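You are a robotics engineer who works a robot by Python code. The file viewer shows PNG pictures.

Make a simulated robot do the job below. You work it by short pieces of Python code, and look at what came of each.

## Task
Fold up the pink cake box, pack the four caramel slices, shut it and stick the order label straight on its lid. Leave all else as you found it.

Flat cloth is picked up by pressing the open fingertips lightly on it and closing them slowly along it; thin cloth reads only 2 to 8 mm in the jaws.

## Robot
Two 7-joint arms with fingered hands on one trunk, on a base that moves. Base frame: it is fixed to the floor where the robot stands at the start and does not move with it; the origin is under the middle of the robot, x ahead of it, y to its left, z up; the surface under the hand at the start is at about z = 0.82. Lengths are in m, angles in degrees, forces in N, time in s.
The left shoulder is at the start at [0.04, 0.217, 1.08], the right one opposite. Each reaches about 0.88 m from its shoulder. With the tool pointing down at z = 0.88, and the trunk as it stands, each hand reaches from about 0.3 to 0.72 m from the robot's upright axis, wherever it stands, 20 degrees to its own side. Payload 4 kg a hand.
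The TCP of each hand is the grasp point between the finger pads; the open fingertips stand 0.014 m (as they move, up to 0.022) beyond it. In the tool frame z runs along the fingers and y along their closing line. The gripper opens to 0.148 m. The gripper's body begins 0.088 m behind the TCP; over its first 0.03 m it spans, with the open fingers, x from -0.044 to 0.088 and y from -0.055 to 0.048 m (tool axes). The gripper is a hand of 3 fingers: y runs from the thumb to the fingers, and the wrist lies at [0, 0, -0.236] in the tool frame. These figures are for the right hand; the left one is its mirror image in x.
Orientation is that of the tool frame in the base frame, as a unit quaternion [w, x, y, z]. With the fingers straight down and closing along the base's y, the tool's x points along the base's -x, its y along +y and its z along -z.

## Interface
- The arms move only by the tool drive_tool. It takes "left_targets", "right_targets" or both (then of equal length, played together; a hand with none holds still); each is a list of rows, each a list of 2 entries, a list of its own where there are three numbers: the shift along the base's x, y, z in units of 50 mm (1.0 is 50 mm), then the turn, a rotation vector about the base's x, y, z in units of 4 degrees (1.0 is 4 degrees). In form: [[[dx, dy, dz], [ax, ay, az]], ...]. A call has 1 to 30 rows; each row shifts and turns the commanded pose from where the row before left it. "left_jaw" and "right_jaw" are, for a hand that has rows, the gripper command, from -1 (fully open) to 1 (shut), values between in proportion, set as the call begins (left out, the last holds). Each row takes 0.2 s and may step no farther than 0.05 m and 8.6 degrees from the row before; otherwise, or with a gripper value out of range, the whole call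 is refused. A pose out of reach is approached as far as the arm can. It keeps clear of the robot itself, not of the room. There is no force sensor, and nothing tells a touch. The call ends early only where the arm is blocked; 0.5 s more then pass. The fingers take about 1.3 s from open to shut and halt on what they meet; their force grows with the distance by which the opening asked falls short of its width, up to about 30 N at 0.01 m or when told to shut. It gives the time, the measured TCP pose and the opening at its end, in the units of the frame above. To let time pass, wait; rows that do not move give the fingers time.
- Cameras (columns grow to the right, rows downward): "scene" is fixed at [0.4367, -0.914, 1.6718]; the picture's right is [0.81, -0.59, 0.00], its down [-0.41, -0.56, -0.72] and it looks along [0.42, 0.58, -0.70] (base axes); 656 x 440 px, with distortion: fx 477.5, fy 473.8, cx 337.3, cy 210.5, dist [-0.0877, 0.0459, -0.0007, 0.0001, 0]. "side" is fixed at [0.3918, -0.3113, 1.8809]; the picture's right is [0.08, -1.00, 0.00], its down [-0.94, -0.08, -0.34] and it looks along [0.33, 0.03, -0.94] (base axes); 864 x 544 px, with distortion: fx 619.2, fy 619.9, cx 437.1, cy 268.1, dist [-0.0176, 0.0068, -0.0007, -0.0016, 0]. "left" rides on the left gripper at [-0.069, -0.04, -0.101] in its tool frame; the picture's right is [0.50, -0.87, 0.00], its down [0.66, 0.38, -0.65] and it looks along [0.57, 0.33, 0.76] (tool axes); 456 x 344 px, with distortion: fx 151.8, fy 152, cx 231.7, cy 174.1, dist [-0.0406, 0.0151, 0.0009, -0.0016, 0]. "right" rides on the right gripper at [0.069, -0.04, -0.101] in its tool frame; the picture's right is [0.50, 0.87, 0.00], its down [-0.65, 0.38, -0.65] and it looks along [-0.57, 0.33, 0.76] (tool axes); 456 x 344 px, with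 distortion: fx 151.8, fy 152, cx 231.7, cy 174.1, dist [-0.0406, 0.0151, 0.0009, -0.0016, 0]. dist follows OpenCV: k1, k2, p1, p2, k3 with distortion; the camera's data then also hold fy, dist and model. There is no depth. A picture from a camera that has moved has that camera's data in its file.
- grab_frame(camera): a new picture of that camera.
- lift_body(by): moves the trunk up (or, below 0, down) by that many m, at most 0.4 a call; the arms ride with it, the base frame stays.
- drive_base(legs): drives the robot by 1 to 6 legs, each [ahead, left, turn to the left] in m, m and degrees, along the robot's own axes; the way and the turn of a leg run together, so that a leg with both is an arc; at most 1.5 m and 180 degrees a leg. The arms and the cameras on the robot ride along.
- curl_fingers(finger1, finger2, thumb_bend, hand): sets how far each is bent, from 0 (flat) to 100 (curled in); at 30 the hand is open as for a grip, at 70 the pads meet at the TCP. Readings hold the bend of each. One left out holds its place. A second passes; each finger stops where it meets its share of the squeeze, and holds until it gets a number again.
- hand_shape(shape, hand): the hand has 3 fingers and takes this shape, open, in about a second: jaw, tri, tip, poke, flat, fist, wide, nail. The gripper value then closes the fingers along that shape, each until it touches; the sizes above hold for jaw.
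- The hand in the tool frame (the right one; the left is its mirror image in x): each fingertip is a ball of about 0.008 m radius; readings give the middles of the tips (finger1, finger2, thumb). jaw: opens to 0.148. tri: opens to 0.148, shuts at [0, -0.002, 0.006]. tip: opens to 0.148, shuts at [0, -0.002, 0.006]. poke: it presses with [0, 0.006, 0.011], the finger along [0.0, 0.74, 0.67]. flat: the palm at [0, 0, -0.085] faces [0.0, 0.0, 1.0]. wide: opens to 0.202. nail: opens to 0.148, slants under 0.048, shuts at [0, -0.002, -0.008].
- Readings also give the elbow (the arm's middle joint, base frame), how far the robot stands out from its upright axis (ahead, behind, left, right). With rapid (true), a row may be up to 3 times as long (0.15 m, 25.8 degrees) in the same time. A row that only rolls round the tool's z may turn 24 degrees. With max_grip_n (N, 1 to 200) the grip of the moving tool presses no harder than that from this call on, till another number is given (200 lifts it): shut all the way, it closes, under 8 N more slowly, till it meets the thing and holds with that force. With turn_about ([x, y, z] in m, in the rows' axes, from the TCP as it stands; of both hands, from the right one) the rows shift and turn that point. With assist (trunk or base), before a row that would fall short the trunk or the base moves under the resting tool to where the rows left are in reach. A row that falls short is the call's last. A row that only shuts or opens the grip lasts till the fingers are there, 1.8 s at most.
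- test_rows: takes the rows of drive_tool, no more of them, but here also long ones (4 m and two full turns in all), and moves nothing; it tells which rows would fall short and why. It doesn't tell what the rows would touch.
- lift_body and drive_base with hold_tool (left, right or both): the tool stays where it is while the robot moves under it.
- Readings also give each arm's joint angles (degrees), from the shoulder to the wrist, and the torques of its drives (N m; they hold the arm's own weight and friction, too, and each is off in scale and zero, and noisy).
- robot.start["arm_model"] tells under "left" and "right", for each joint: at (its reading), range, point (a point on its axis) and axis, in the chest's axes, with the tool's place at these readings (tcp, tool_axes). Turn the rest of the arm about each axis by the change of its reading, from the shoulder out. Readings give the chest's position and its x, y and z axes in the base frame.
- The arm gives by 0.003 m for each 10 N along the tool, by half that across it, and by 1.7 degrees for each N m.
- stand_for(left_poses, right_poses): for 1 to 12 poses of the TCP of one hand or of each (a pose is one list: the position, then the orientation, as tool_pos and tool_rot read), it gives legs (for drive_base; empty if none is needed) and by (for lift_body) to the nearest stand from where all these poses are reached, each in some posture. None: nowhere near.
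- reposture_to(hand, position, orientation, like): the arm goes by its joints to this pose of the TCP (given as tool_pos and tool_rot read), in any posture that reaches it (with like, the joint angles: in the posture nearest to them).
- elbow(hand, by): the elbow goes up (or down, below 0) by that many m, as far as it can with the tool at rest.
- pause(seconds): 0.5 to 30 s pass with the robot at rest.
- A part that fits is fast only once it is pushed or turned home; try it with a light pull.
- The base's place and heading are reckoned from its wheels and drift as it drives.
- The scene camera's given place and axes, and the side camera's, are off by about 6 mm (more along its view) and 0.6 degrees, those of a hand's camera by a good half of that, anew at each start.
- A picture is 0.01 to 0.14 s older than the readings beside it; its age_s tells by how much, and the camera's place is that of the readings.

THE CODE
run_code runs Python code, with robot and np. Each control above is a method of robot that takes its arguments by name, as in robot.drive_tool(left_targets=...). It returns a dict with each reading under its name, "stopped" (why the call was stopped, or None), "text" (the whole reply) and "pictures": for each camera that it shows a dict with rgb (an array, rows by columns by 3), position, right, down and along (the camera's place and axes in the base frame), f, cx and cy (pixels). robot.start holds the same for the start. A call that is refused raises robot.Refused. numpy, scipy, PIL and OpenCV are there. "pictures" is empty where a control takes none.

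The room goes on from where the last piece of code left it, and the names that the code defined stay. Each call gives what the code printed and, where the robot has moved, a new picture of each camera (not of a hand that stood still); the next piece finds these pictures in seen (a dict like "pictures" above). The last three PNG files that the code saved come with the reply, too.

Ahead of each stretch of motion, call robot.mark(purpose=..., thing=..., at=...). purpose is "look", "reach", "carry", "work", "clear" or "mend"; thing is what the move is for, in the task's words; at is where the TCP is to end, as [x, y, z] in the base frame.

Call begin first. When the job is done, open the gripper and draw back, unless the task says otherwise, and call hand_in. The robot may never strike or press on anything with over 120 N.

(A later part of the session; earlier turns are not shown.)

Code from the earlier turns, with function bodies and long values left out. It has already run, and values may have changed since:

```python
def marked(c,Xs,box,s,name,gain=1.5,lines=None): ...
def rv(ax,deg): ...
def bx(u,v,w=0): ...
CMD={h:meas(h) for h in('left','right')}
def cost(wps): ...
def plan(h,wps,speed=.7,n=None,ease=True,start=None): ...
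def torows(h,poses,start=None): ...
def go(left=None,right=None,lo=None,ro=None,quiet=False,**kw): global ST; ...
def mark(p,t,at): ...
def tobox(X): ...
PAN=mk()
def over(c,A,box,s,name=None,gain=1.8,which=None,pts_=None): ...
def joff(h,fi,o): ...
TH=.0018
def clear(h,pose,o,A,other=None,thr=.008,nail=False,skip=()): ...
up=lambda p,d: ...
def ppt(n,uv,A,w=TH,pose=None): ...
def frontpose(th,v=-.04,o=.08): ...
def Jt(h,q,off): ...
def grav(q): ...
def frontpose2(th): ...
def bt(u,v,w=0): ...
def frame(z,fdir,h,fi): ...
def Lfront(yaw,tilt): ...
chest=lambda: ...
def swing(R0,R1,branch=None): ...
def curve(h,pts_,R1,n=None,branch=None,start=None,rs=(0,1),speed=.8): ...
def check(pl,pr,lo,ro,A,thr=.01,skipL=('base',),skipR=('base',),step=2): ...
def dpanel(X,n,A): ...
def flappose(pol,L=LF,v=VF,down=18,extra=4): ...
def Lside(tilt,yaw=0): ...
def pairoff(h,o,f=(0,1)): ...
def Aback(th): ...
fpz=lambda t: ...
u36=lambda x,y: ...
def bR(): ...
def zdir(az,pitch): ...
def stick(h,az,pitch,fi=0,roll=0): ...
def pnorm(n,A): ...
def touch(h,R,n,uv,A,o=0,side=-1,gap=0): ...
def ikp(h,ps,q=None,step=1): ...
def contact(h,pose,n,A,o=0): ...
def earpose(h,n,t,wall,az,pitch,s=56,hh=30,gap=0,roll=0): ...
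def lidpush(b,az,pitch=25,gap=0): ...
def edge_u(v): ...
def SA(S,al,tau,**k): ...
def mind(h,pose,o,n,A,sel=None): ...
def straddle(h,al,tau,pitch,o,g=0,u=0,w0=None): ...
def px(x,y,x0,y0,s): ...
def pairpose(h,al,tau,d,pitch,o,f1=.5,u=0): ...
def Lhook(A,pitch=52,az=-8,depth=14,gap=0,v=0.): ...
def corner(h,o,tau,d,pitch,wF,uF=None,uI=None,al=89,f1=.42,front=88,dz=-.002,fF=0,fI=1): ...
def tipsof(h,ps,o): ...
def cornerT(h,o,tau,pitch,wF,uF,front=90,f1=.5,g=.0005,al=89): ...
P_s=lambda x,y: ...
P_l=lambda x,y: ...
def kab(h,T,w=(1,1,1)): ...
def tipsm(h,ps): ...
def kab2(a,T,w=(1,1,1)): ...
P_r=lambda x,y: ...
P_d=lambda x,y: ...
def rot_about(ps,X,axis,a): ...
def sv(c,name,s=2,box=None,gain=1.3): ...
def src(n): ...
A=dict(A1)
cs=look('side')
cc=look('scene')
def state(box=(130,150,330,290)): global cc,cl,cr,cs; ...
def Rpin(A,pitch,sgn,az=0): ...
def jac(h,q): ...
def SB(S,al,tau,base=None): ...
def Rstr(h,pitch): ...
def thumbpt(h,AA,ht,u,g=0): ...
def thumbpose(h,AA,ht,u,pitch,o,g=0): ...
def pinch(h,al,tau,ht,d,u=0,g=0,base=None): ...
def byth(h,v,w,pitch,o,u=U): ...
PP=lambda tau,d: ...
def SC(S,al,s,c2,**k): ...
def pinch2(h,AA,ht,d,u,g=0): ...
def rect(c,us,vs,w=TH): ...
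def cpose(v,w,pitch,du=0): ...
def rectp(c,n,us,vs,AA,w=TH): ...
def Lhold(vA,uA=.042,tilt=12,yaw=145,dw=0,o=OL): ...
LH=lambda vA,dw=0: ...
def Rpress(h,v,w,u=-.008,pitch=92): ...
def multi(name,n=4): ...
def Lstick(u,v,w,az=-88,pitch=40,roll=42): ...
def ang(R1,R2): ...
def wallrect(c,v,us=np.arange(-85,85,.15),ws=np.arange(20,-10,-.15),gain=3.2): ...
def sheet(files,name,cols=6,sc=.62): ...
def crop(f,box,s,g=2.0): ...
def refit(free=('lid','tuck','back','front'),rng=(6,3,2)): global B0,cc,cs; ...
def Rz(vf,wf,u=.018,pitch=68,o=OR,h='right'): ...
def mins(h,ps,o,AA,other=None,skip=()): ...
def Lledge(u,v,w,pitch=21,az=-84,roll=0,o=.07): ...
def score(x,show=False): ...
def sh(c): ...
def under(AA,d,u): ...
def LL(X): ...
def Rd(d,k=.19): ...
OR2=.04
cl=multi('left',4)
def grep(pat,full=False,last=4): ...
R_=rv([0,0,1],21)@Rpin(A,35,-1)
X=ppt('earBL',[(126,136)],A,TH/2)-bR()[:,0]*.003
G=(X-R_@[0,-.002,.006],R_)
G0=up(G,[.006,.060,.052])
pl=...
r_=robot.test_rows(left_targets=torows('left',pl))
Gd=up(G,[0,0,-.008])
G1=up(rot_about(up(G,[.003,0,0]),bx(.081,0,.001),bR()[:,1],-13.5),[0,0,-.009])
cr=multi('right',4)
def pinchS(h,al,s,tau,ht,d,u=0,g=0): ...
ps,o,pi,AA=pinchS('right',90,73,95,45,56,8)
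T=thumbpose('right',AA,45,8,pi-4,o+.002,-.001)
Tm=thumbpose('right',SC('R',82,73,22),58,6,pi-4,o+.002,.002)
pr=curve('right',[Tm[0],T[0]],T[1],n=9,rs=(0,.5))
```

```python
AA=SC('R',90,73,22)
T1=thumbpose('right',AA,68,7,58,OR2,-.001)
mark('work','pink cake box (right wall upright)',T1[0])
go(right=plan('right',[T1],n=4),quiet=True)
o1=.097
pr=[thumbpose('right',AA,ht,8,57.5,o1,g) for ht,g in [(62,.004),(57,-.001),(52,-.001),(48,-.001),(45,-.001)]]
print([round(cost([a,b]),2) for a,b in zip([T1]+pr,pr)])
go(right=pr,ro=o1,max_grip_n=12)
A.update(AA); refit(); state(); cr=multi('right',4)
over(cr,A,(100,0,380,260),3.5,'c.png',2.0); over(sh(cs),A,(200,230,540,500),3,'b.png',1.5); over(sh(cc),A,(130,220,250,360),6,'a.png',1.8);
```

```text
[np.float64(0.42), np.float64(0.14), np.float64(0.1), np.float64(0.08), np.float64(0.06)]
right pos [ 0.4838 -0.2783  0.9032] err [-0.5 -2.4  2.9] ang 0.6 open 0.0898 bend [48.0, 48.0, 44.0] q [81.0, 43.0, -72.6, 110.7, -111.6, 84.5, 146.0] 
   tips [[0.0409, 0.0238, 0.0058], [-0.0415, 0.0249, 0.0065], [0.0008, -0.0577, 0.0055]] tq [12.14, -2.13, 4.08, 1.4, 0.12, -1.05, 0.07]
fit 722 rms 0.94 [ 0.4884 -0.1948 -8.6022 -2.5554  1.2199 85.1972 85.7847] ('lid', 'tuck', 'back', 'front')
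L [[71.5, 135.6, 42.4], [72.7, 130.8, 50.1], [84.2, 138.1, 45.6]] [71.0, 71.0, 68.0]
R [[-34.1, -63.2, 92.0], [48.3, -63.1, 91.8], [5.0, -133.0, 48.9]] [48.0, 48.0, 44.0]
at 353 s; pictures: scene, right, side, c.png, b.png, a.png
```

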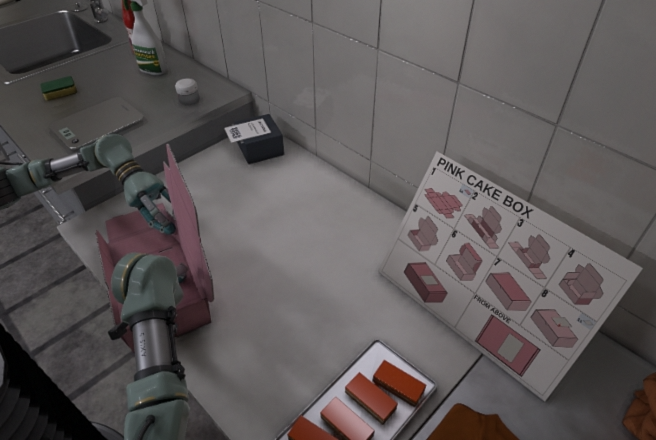

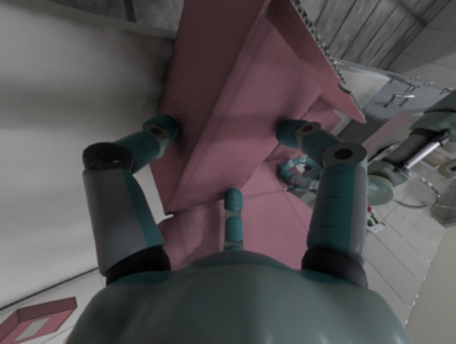

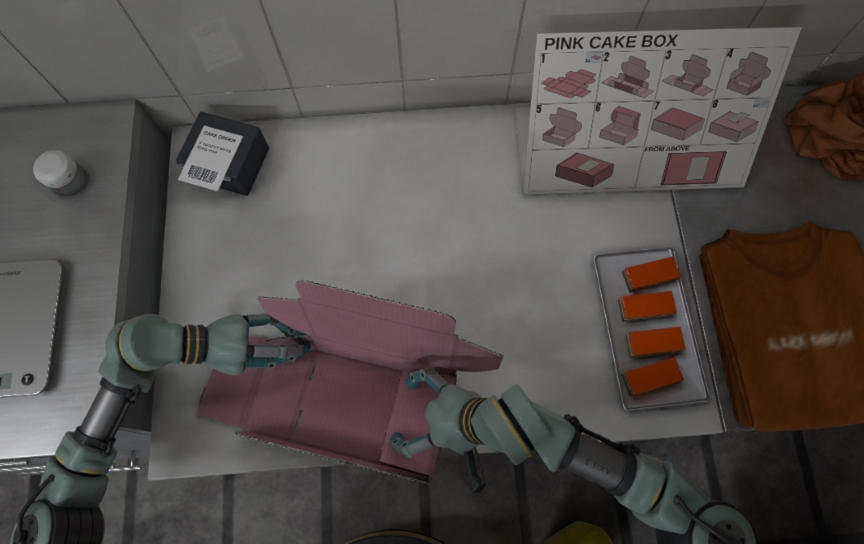

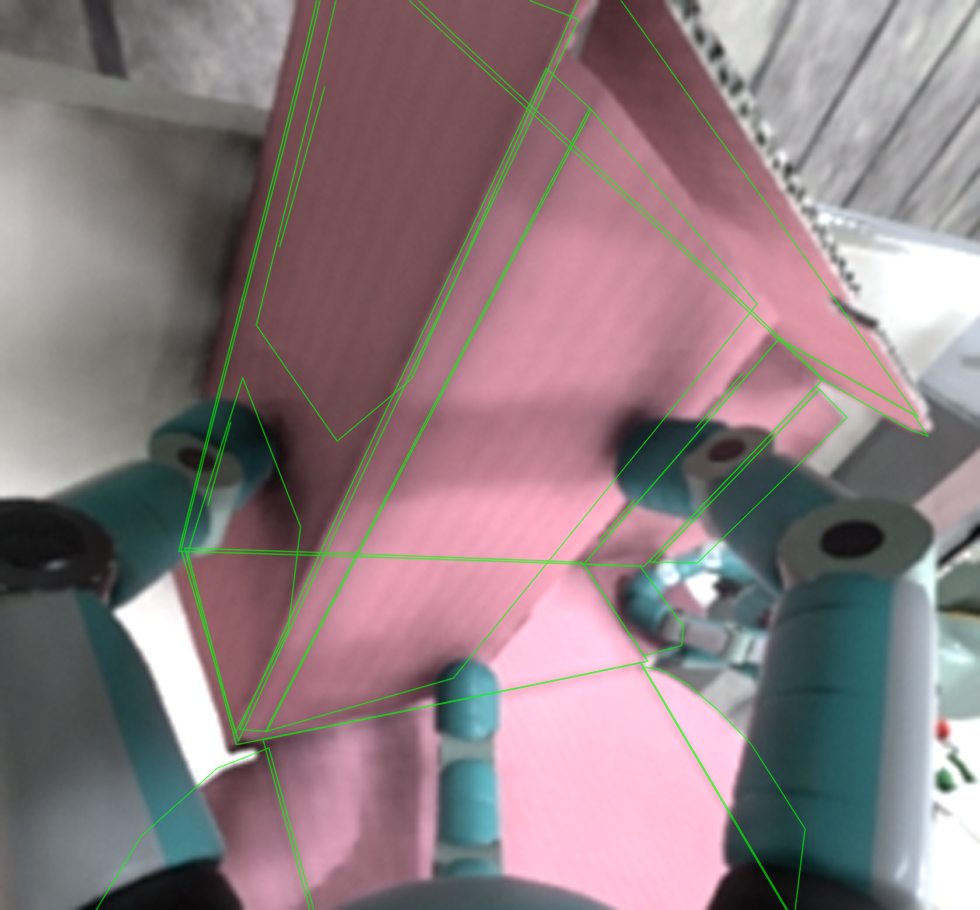

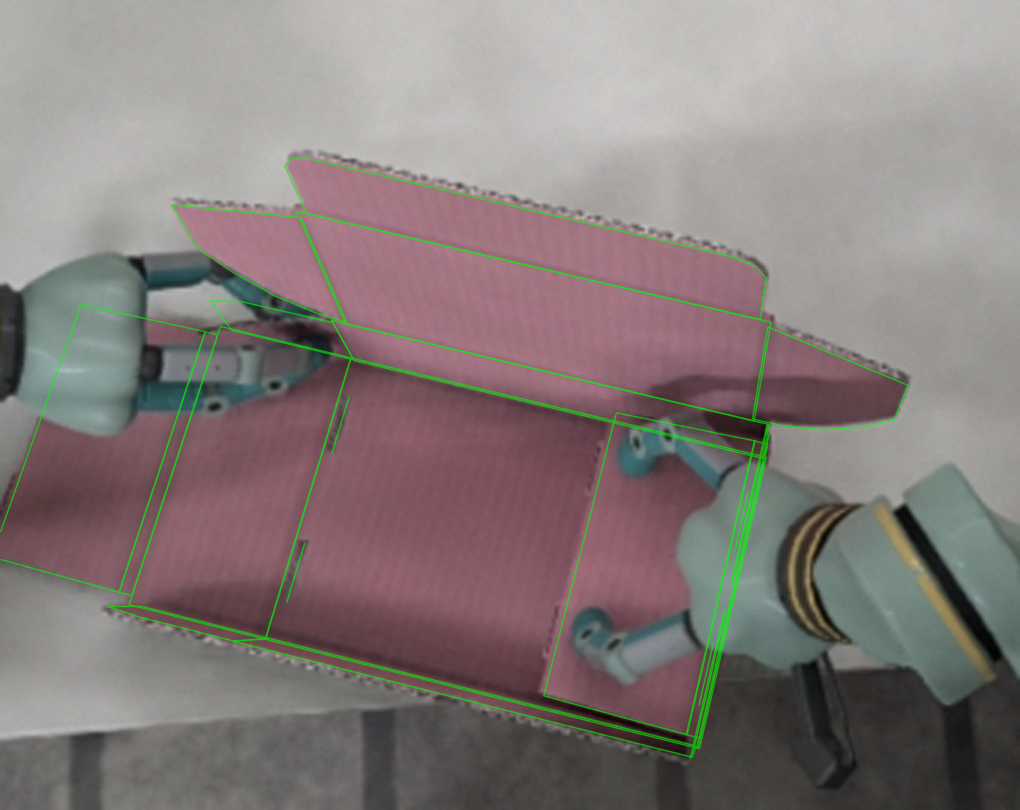

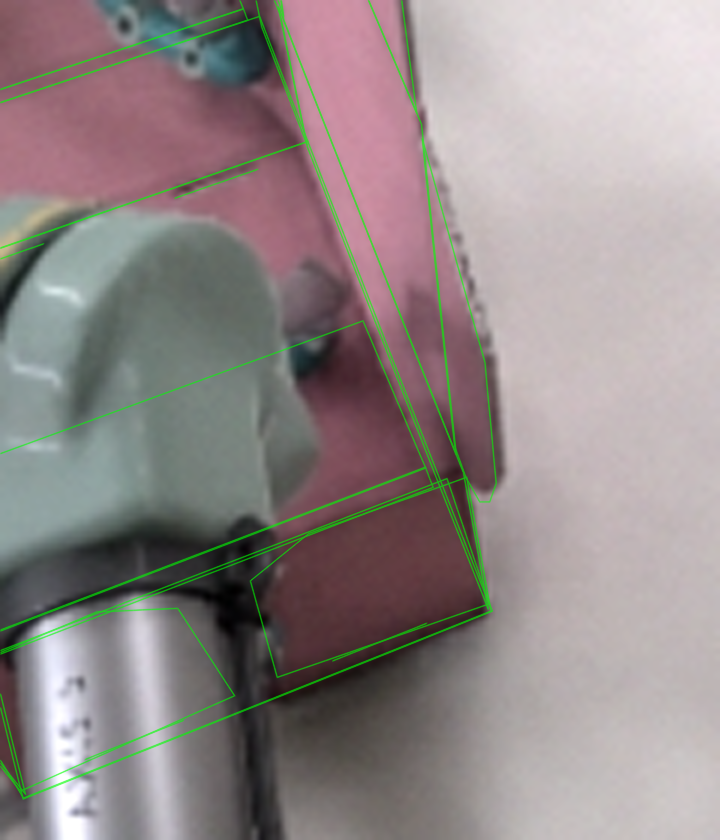

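```python
gb=-.0012
PP=lambda tau,s,ht,d: pinchS('right',90,s,tau,ht,d,7,gb)
ps,o,pi,AA=PP(125,82,43,56); print(o,pi)
pb=plan('right',[PP(105,76,45,56)[0],ps],n=8,ease=False)
mark('work','pink cake box (roll the right inner wall over)',ps[0])
go(plan('left',[up(CMD['left'],[-.0025,0,0])],n=3),pb+[ps],ro=o)
A.update(AA); refit(); state(); cr=multi('right',4)
over(cr,A,(100,0,380,260),3.5,'c.png',2.0); over(sh(cs),A,(200,230,540,500),3,'b.png',1.5); marked(cl,None,(130,130,240,240),8,'a.png',2.2);
```

```text
0.07576471403928145 79.9927002727714
left pos [ 0.5838 -0.0649  0.8674] err [3.3 0.5 7.9] ang 1.0 open 0.0023 bend [71.0, 71.0, 68.0] q [61.9, 36.1, -52.9, 70.8, -87.9, 80.7, 3.3] 
   tips [[-0.0039, 0.0034, 0.0052], [0.0052, 0.0041, 0.0057], [0.0001, -0.0093, 0.0054]] tq [10.41, 4.49, 1.01, 2.46, -1.31, -0.31, -0.04]
right pos [ 0.4848 -0.2776  0.8802] err [ 0.3 -0.4  3.4] ang 0.4 open 0.0781 bend [51.0, 50.0, 47.0] q [92.0, 31.2, -86.7, 103.4, -118.3, 101.2, 144.5] 
   tips [[0.037, 0.0215, 0.0059], [-0.0383, 0.022, 0.0066], [0.0001, -0.0492, 0.0053]] tq [13.02, -0.75, 4.33, 0.9, 0.18, -0.42, 0.07]
fit 558 rms 0.90 [ 0.4886 -0.1936 -8.8136 -5.0859  2.4139 88.4848 86.0227] ('lid', 'tuck', 'back', 'front')
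L [[70.6, 134.2, 42.5], [71.8, 129.5, 50.2], [83.3, 136.8, 45.7]] [71.0, 71.0, 68.0]
R [[-29.3, -65.2, 58.9], [46.0, -64.7, 58.6], [7.6, -135.0, 47.6]] [51.0, 50.0, 47.0]
at 355 s; pictures: scene, right, side, c.png, b.png, a.png
```

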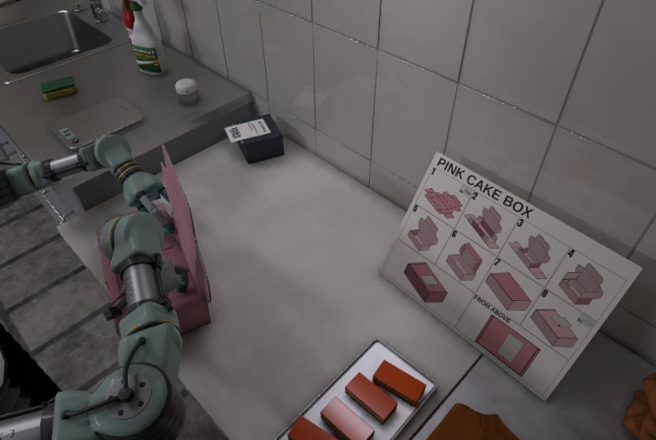

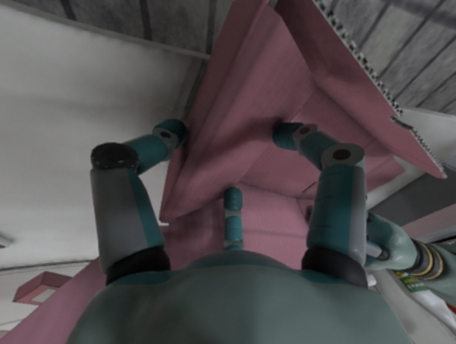

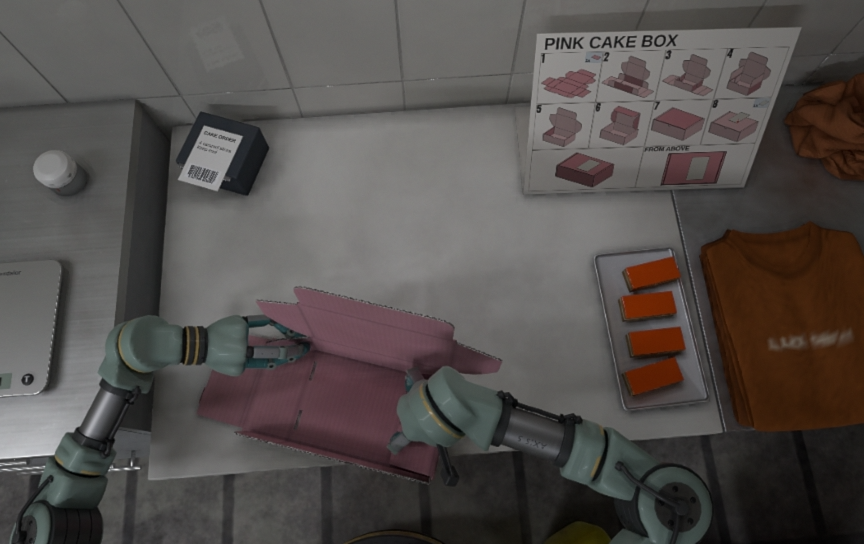

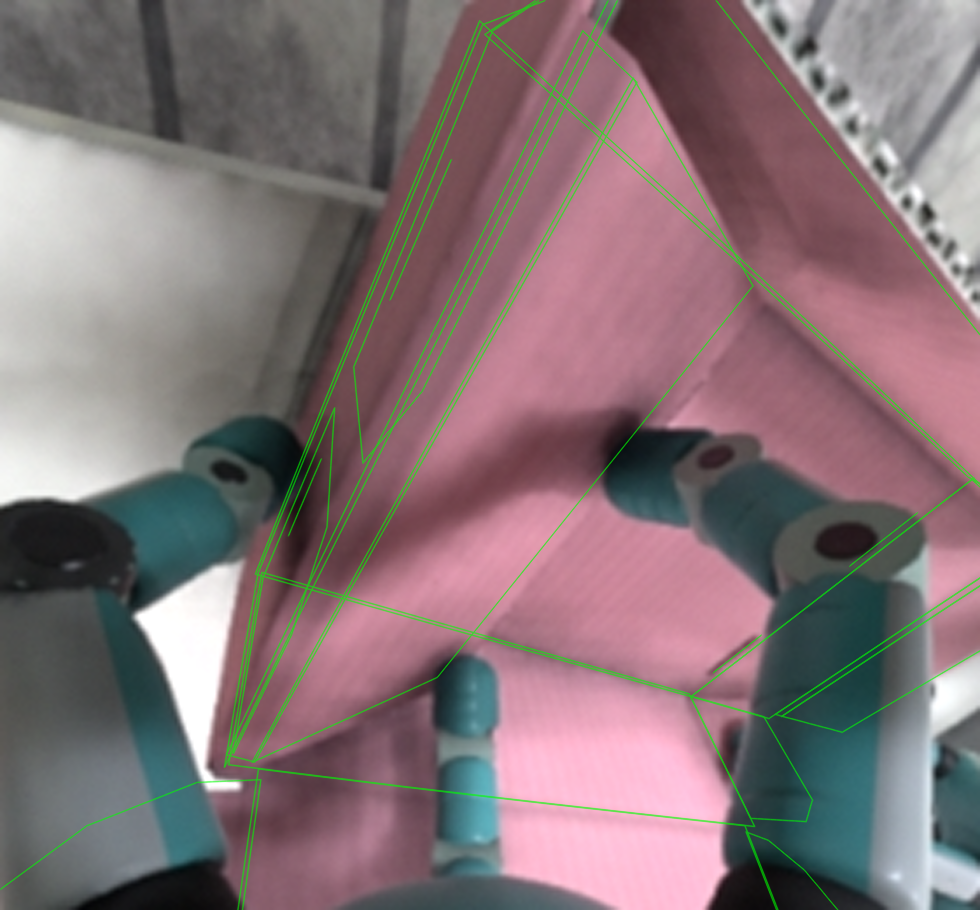

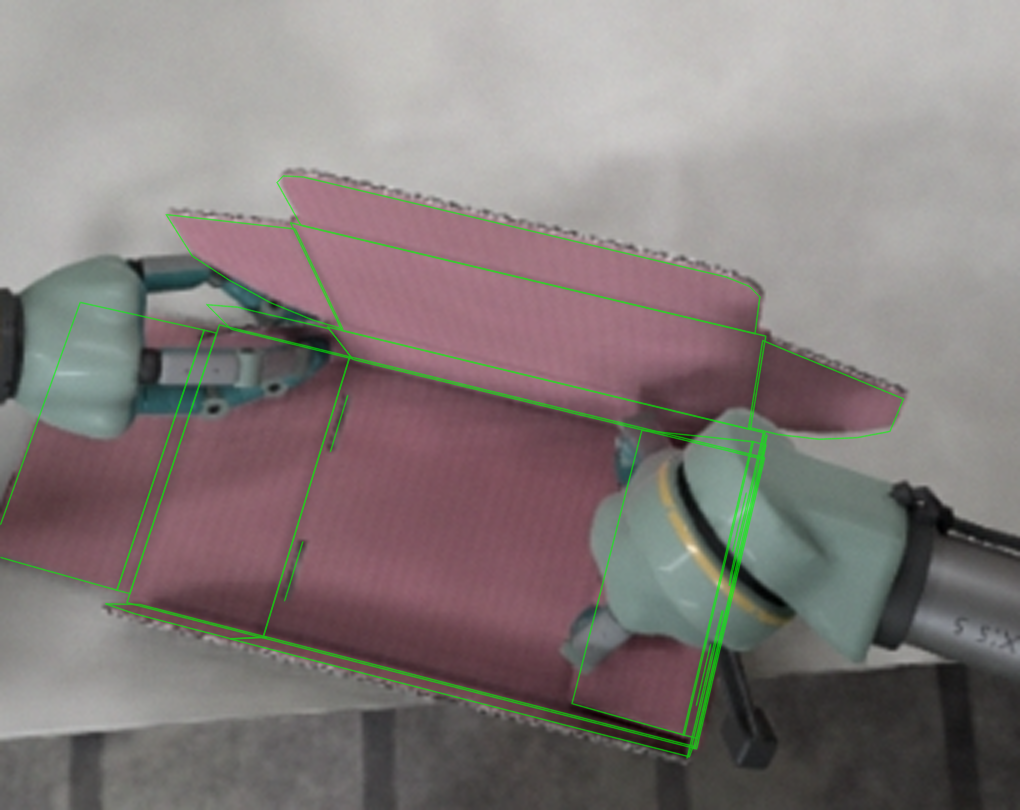

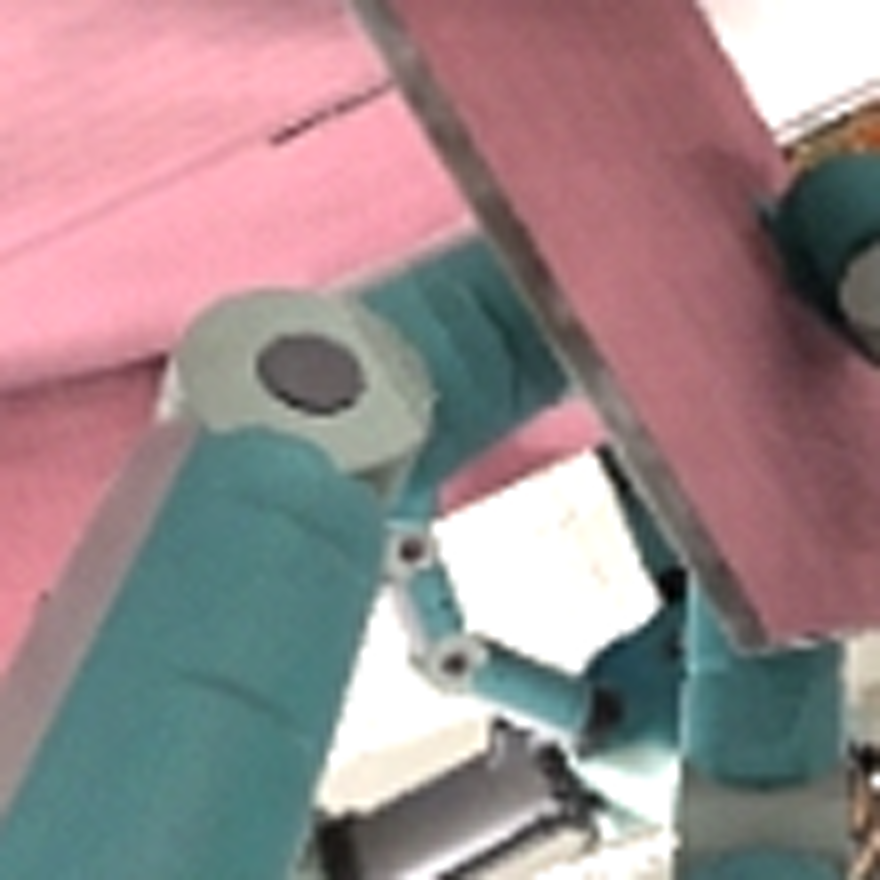

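```python
gb=-.003
ps,o,pi,AA=PP(160,90,33,57); print(o,pi)
pb=plan('right',[PP(143,88,38,57)[0],ps],n=8,ease=False)
go(None,pb+[ps],ro=o)
A.update(AA); state(); cr=multi('right',4)
over(cr,A,(100,0,380,260),3.5,'c.png',2.0); marked(cr,None,(170,0,330,200),5,'b.png',2.4);
```

```text
0.04414531051976258 96.25641447537203
right pos [ 0.4817 -0.2884  0.8602] err [-0.9 -0.8  4.6] ang 0.3 open 0.045 bend [67.0, 66.0, 56.0] q [96.7, 22.7, -97.2, 96.9, -120.8, 110.8, 141.5] 
   tips [[0.0137, 0.0095, 0.0013], [-0.0148, 0.0091, 0.0014], [-0.0005, -0.0329, 0.0047]] tq [12.91, -3.1, 4.52, 0.24, 0.19, -0.97, 0.04]
L [[70.0, 135.7, 42.0], [71.2, 130.9, 49.7], [82.6, 138.3, 45.2]] [71.0, 71.0, 68.0]
R [[-7.4, -89.2, 38.8], [21.1, -89.7, 38.9], [6.6, -131.8, 40.1]] [67.0, 66.0, 56.0]
at 358 s; pictures: scene, right, side, c.png, b.png
```

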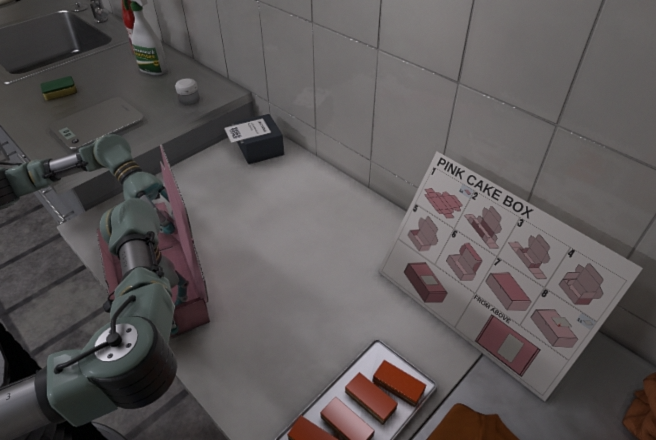

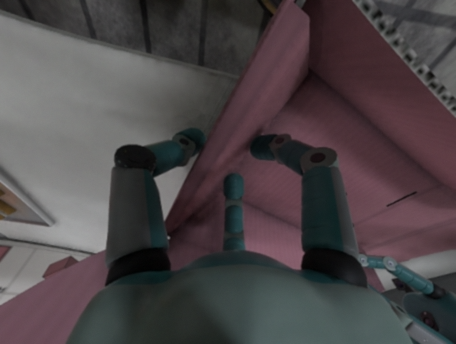

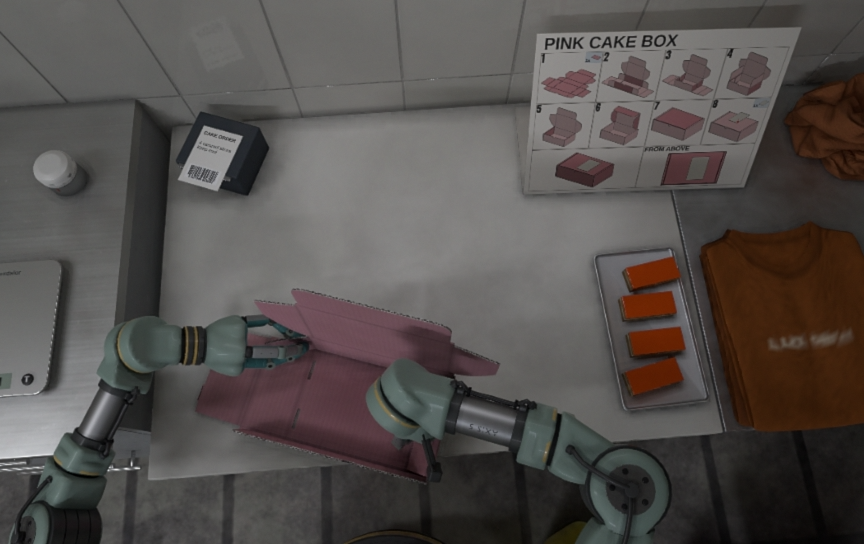

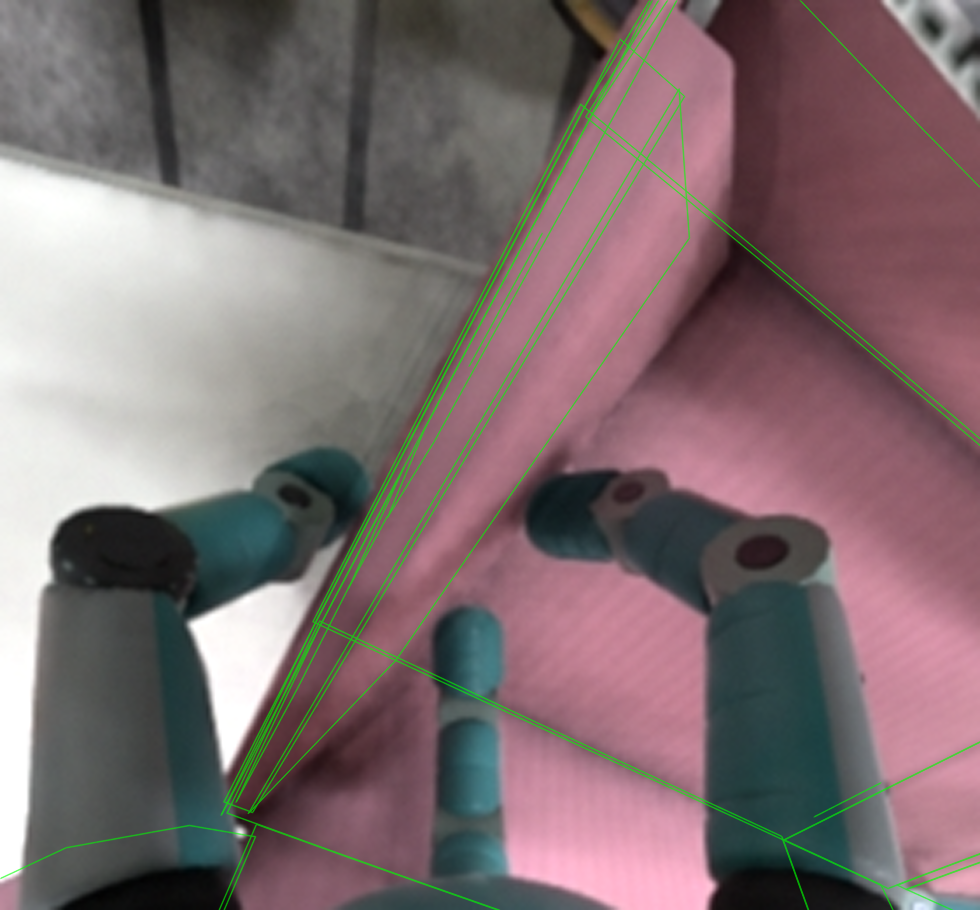

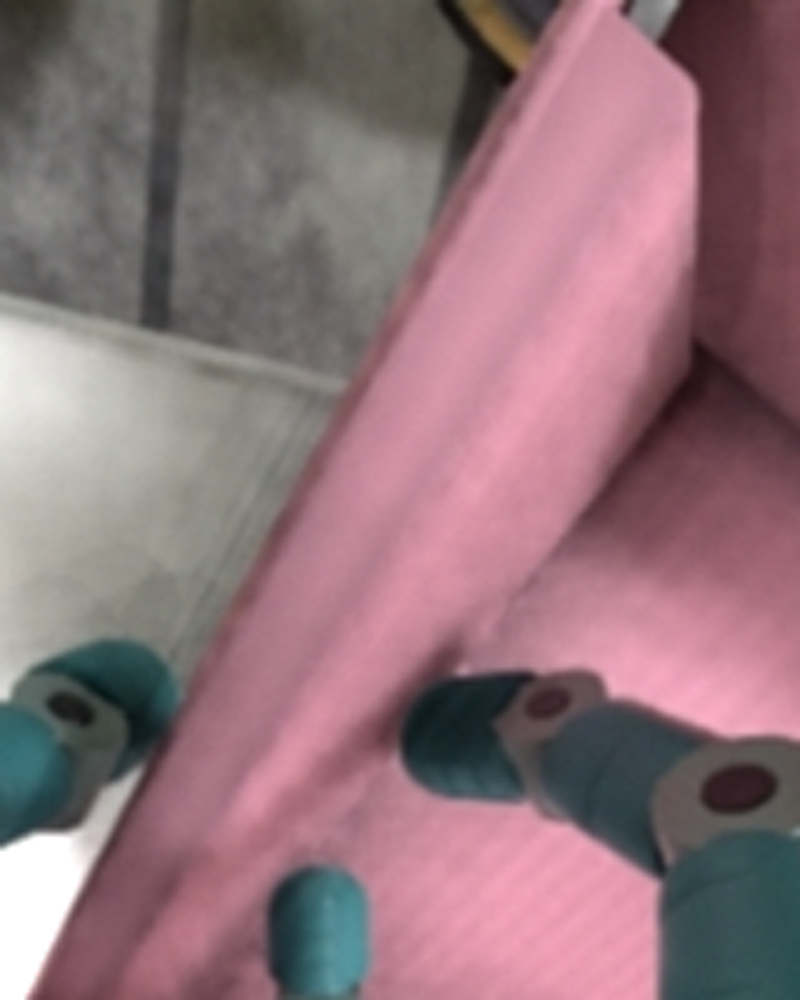

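```python
refit(); state()
R_=Rstr('right',93); ps=(bx(.006,-.1115,.029),R_)
print(tobox(CMD['right'][0]),clear('right',ps,.012,SC('R',90,90,90),None,thr=.006))
go(None,plan('right',[ps],n=7,ease=False)+[ps]*2,ro=.008,max_grip_n=12)
refit(); state(); cr=multi('right',4); A.update(SC('R',90,90,88))
over(cr,A,(100,0,380,260),3.5,'c.png',2.0); marked(cr,None,(170,0,330,200),5,'b.png',2.4); marked(cl,None,(130,130,240,240),8,'a.png',2.2);
```

```text
fit 576 rms 0.94 [ 0.4886 -0.1897 -9.592  -4.6238  2.2621 88.9596 86.8849] ('lid', 'tuck', 'back', 'front')
L [[68.8, 132.8, 42.0], [70.1, 128.0, 49.7], [81.4, 135.6, 45.2]] [71.0, 71.0, 68.0]
R [[-5.5, -93.1, 38.8], [23.0, -93.3, 38.9], [9.1, -135.5, 40.1]] [67.0, 66.0, 56.0]
[ 0.00898549 -0.10137216  0.036587  ] earBR:f1d 6,f2d -3 | sideR:f2d -5 | inR:f0d 0,f1d 0,f2d 2
right pos [ 0.4785 -0.2954  0.8552] err [0.6 1.7 7.2] ang 0.2 open 0.0333 bend [70.0, 70.0, 60.0] q [96.1, 26.2, -96.3, 100.5, -119.9, 107.1, 144.3] 
   tips [[0.008, 0.0091, 0.0004], [-0.0098, 0.0092, 0.0017], [0.0001, -0.0256, 0.0055]] tq [10.96, -1.34, 2.83, 1.09, 0.74, -0.04, 0.04]
fit 588 rms 1.01 [ 0.4877 -0.1893 -9.9228 -5.0848  3.8237 90.3148 87.456 ] ('lid', 'tuck', 'back', 'front')
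L [[70.0, 132.9, 41.8], [71.3, 128.2, 49.5], [82.6, 135.7, 45.0]] [71.0, 71.0, 68.0]
R [[-0.2, -100.9, 35.3], [17.6, -100.8, 34.0], [7.8, -135.8, 32.0]] [70.0, 70.0, 60.0]
at 360 s; pictures: scene, right, side, c.png, b.png, a.png
```

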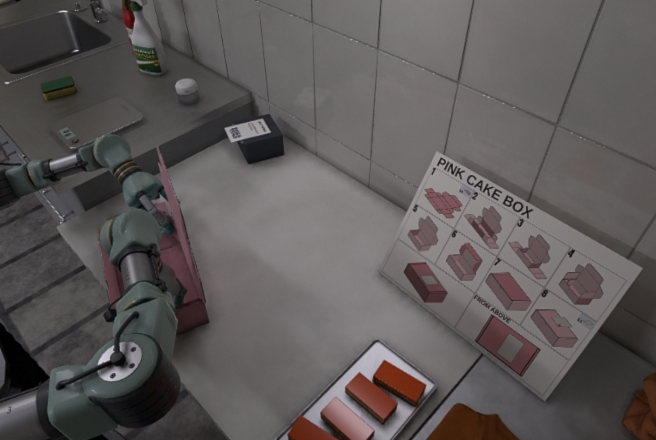

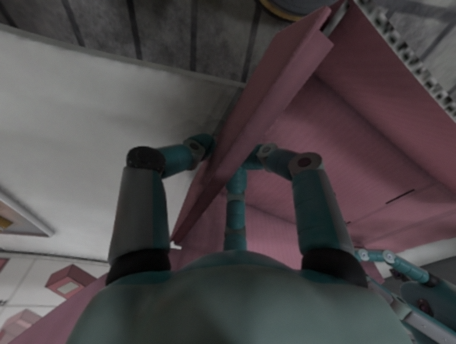

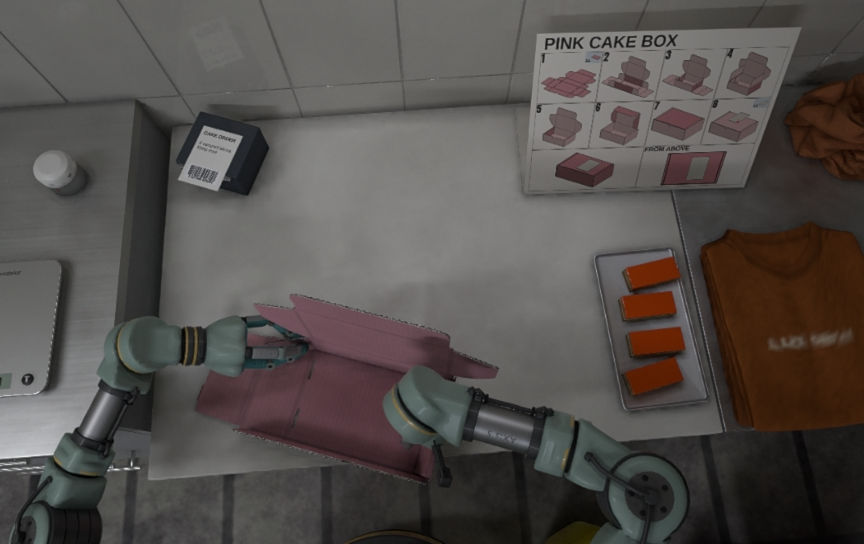

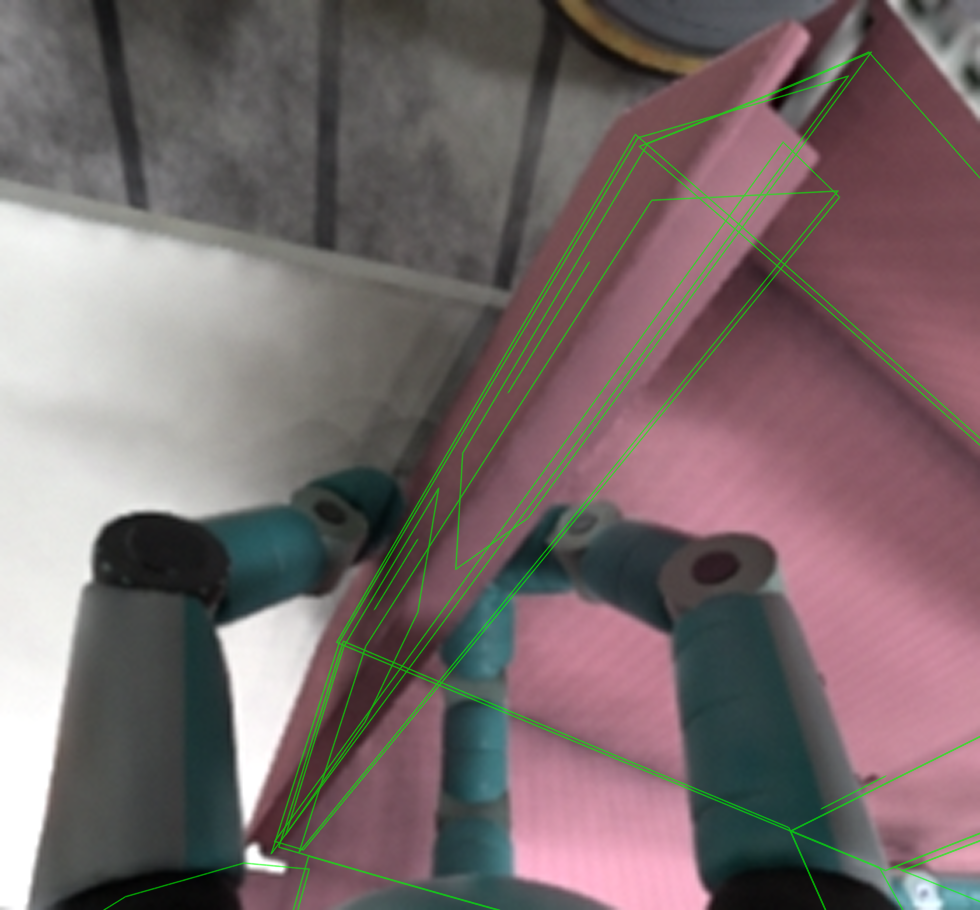

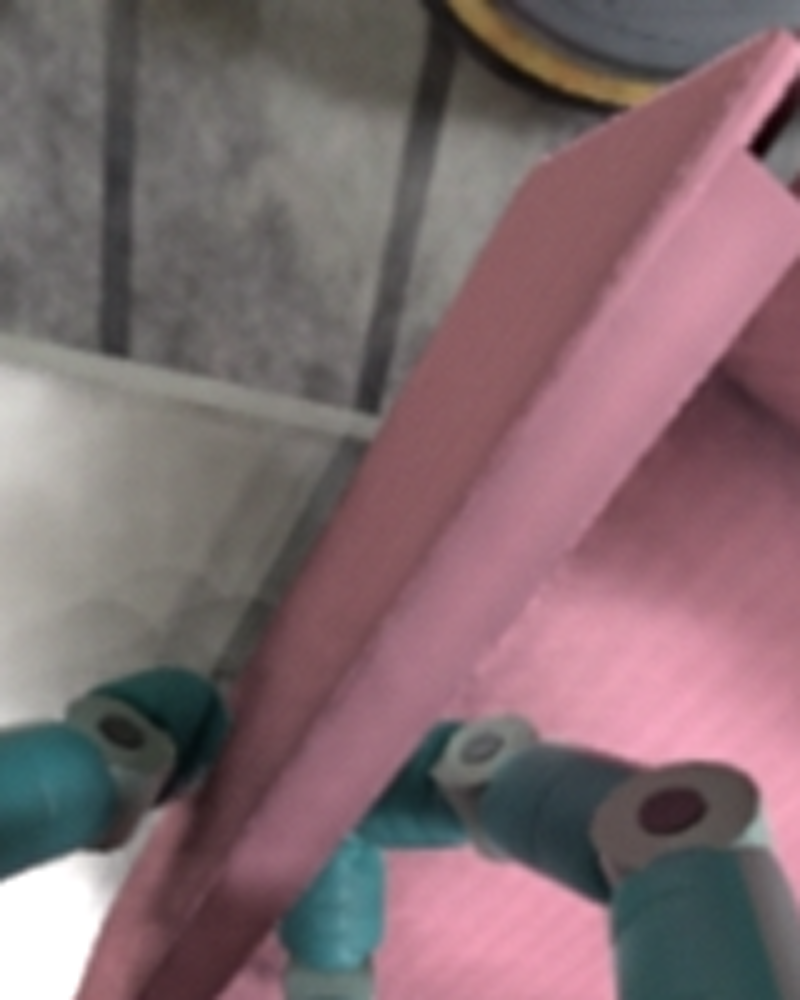

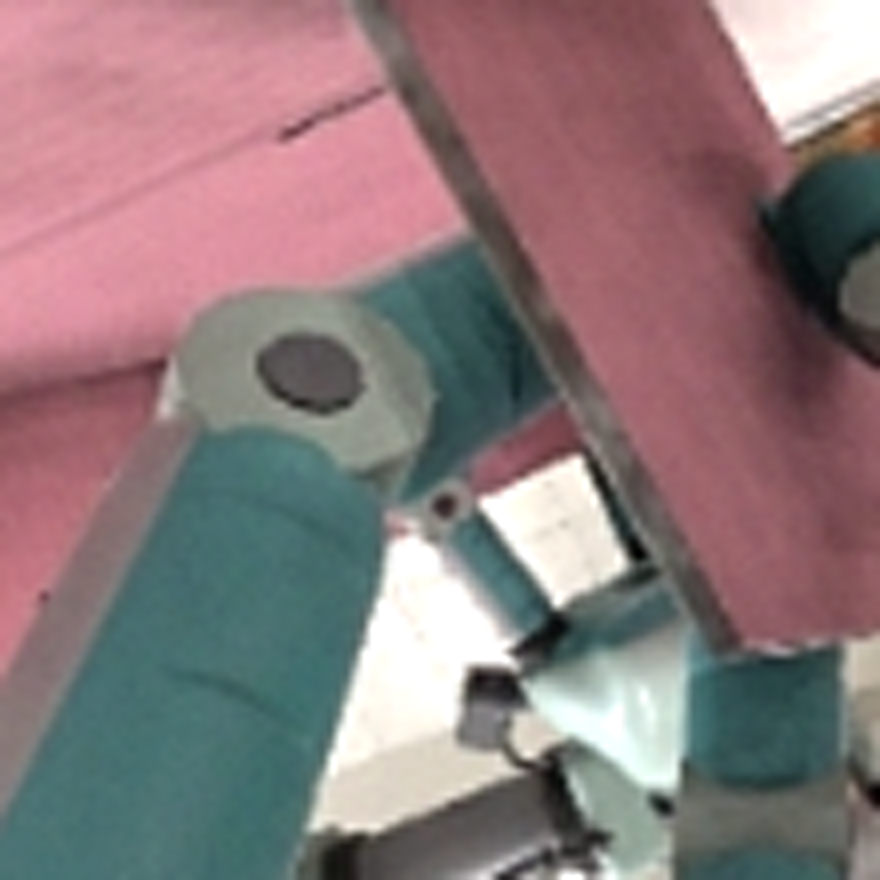

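```python
ps=up(CMD['right'],[0,-.003,.0075])
go(None,plan('right',[ps],n=4,ease=False)+[ps]*3,ro=0,max_grip_n=14)
refit(); state(); cr=multi('right',4)
over(cr,A,(100,0,380,260),3.5,'c.png',2.0); marked(cr,None,(170,0,370,200),5,'b.png',2.4);
```

```text
right pos [ 0.4775 -0.3003  0.858 ] err [ 0.1 -0.2  2.5] ang 0.3 open 0.0286 bend [71.0, 71.0, 62.0] q [96.5, 27.0, -96.2, 100.9, -119.5, 107.4, 143.9] 
   tips [[0.0068, 0.0085, 0.0005], [-0.0074, 0.0096, 0.0009], [-0.0006, -0.0206, 0.0049]] tq [14.37, 0.4, 4.02, 0.55, 0.28, 0.29, 0.02]
fit 595 rms 0.98 [ 0.4881 -0.1882 -9.8445 -4.2045  3.1967 89.7968 87.3672] ('lid', 'tuck', 'back', 'front')
L [[70.1, 131.8, 41.6], [71.3, 127.0, 49.3], [82.7, 134.6, 44.8]] [71.0, 71.0, 68.0]
R [[0.6, -107.6, 38.1], [14.8, -106.5, 37.6], [7.9, -136.9, 35.1]] [71.0, 71.0, 62.0]
at 362 s; pictures: scene, right, side, c.png, b.png
```

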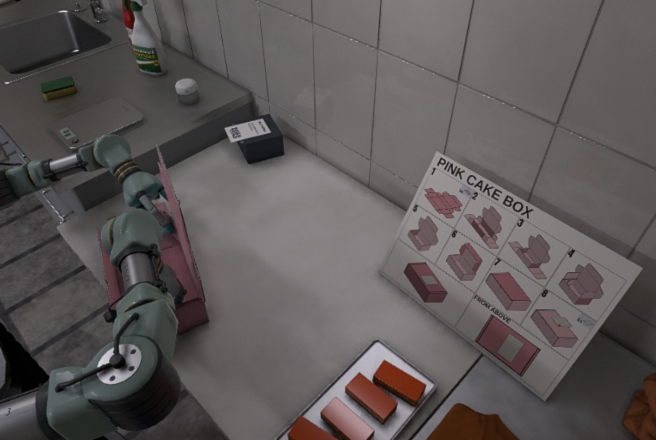

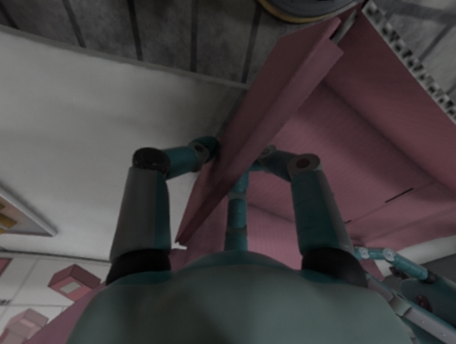

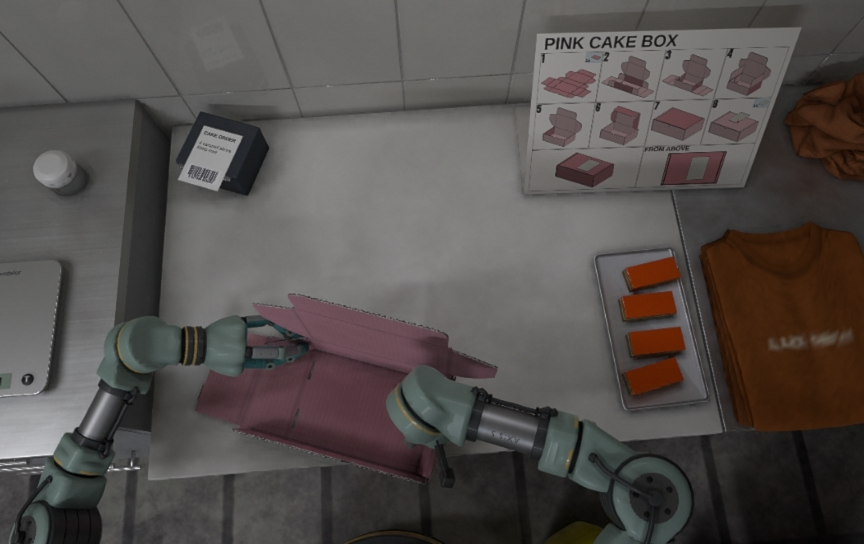

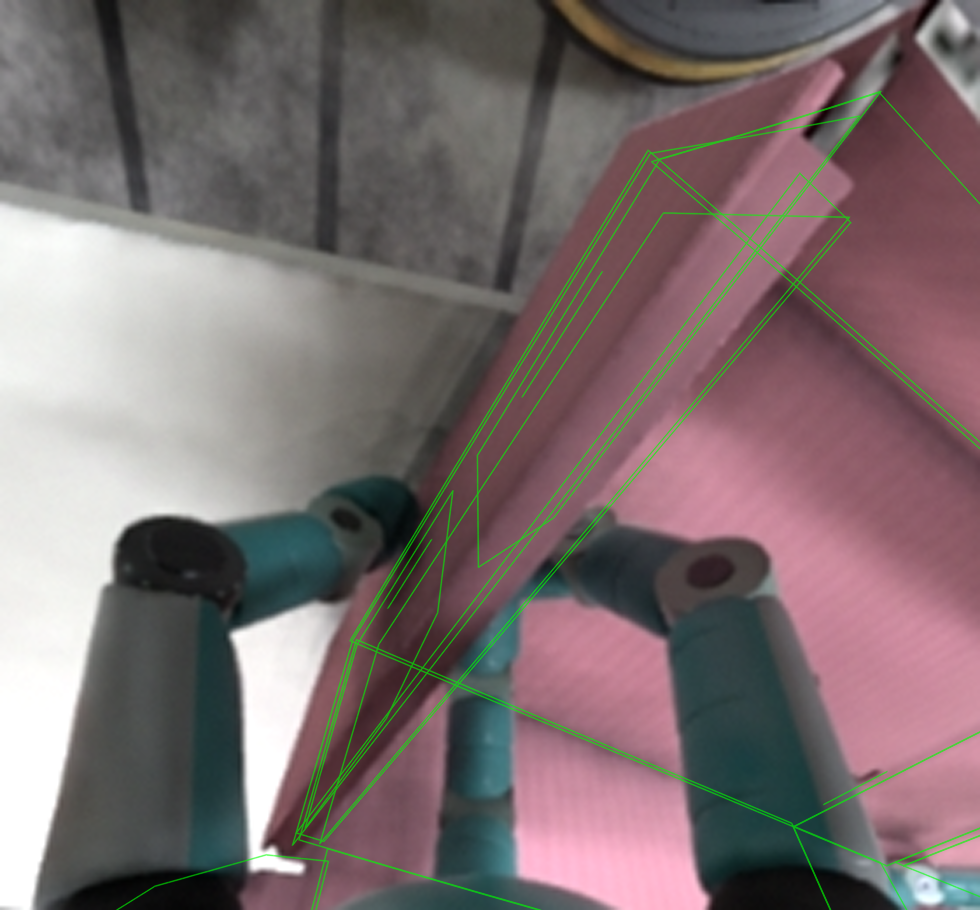

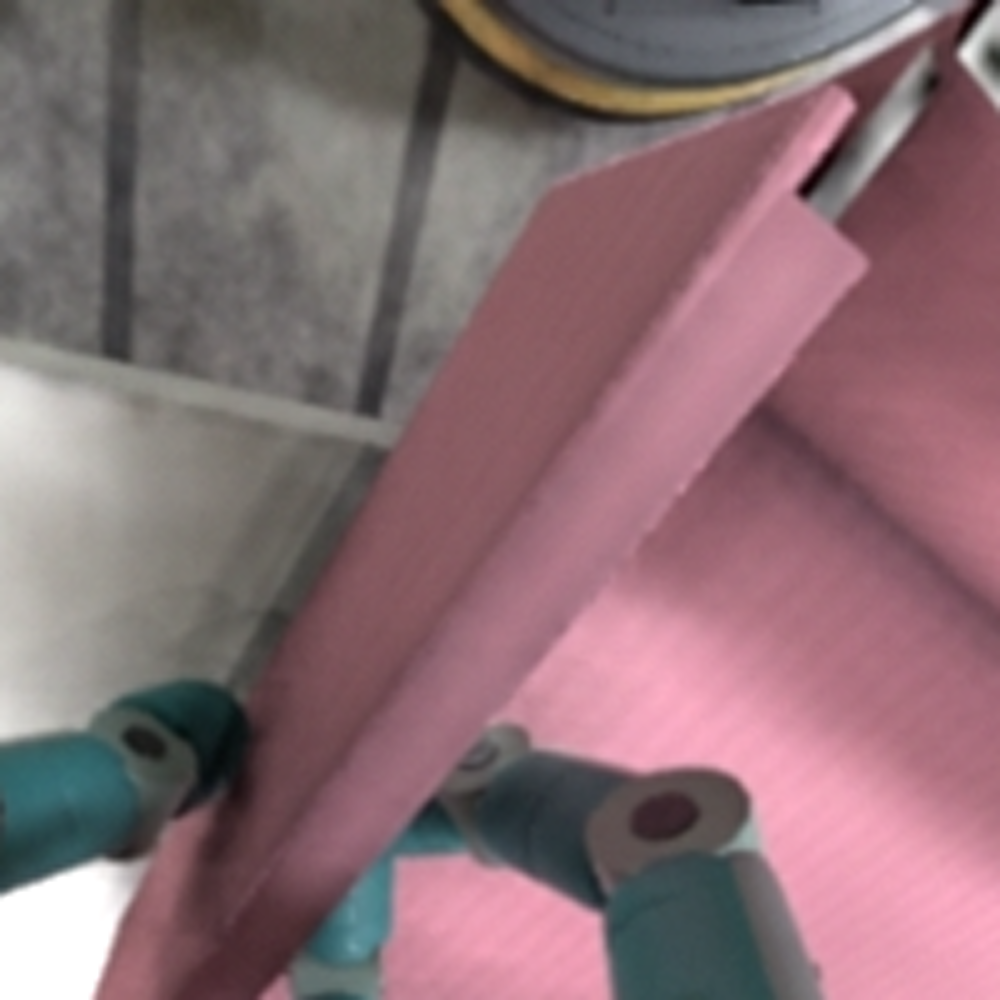

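```python
ps=up(CMD['right'],[0,-.003,0])
go(None,[ps]*6,ro=0,max_grip_n=19); state()
ps=up(ps,[0,0,-.005]); go(None,[ps]*3); state(); cr=multi('right',4)
marked(cr,None,(170,0,370,200),5,'b.png',2.4);
```

```text
right pos [ 0.4765 -0.3027  0.8566] err [-0.4  0.3  1.1] ang 0.4 open 0.0235 bend [72.0, 71.0, 63.0] q [96.4, 27.4, -96.2, 101.4, -119.5, 107.3, 143.9] 
   tips [[0.0048, 0.0073, 0.0007], [-0.0065, 0.0073, 0.001], [0.0002, -0.0176, 0.0039]] tq [14.35, -0.15, 4.04, 0.14, 0.22, 0.25, 0.03]
L [[70.0, 131.4, 41.6], [71.3, 126.6, 49.3], [82.6, 134.2, 44.8]] [71.0, 71.0, 68.0]
R [[2.0, -111.3, 36.5], [13.3, -111.4, 36.2], [6.5, -136.4, 34.6]] [72.0, 71.0, 63.0]
right pos [ 0.4766 -0.3037  0.8544] err [-0.3 -0.7  3.9] ang 0.4 open 0.0235 bend [72.0, 72.0, 63.0] q [96.1, 27.4, -96.3, 101.4, -119.8, 107.1, 144.1] 
   tips [[0.0048, 0.0073, 0.0007], [-0.0065, 0.0073, 0.001], [0.0002, -0.0176, 0.0039]] tq [12.36, -1.04, 3.1, 0.05, 0.21, 0.06, 0.0]
L [[69.2, 131.0, 41.6], [70.5, 126.3, 49.3], [81.8, 133.9, 44.8]] [71.0, 71.0, 68.0]
R [[2.3, -112.3, 34.3], [13.6, -112.4, 34.1], [6.8, -137.4, 32.4]] [72.0, 72.0, 63.0]
at 364 s; pictures: scene, right, side, b.png
```

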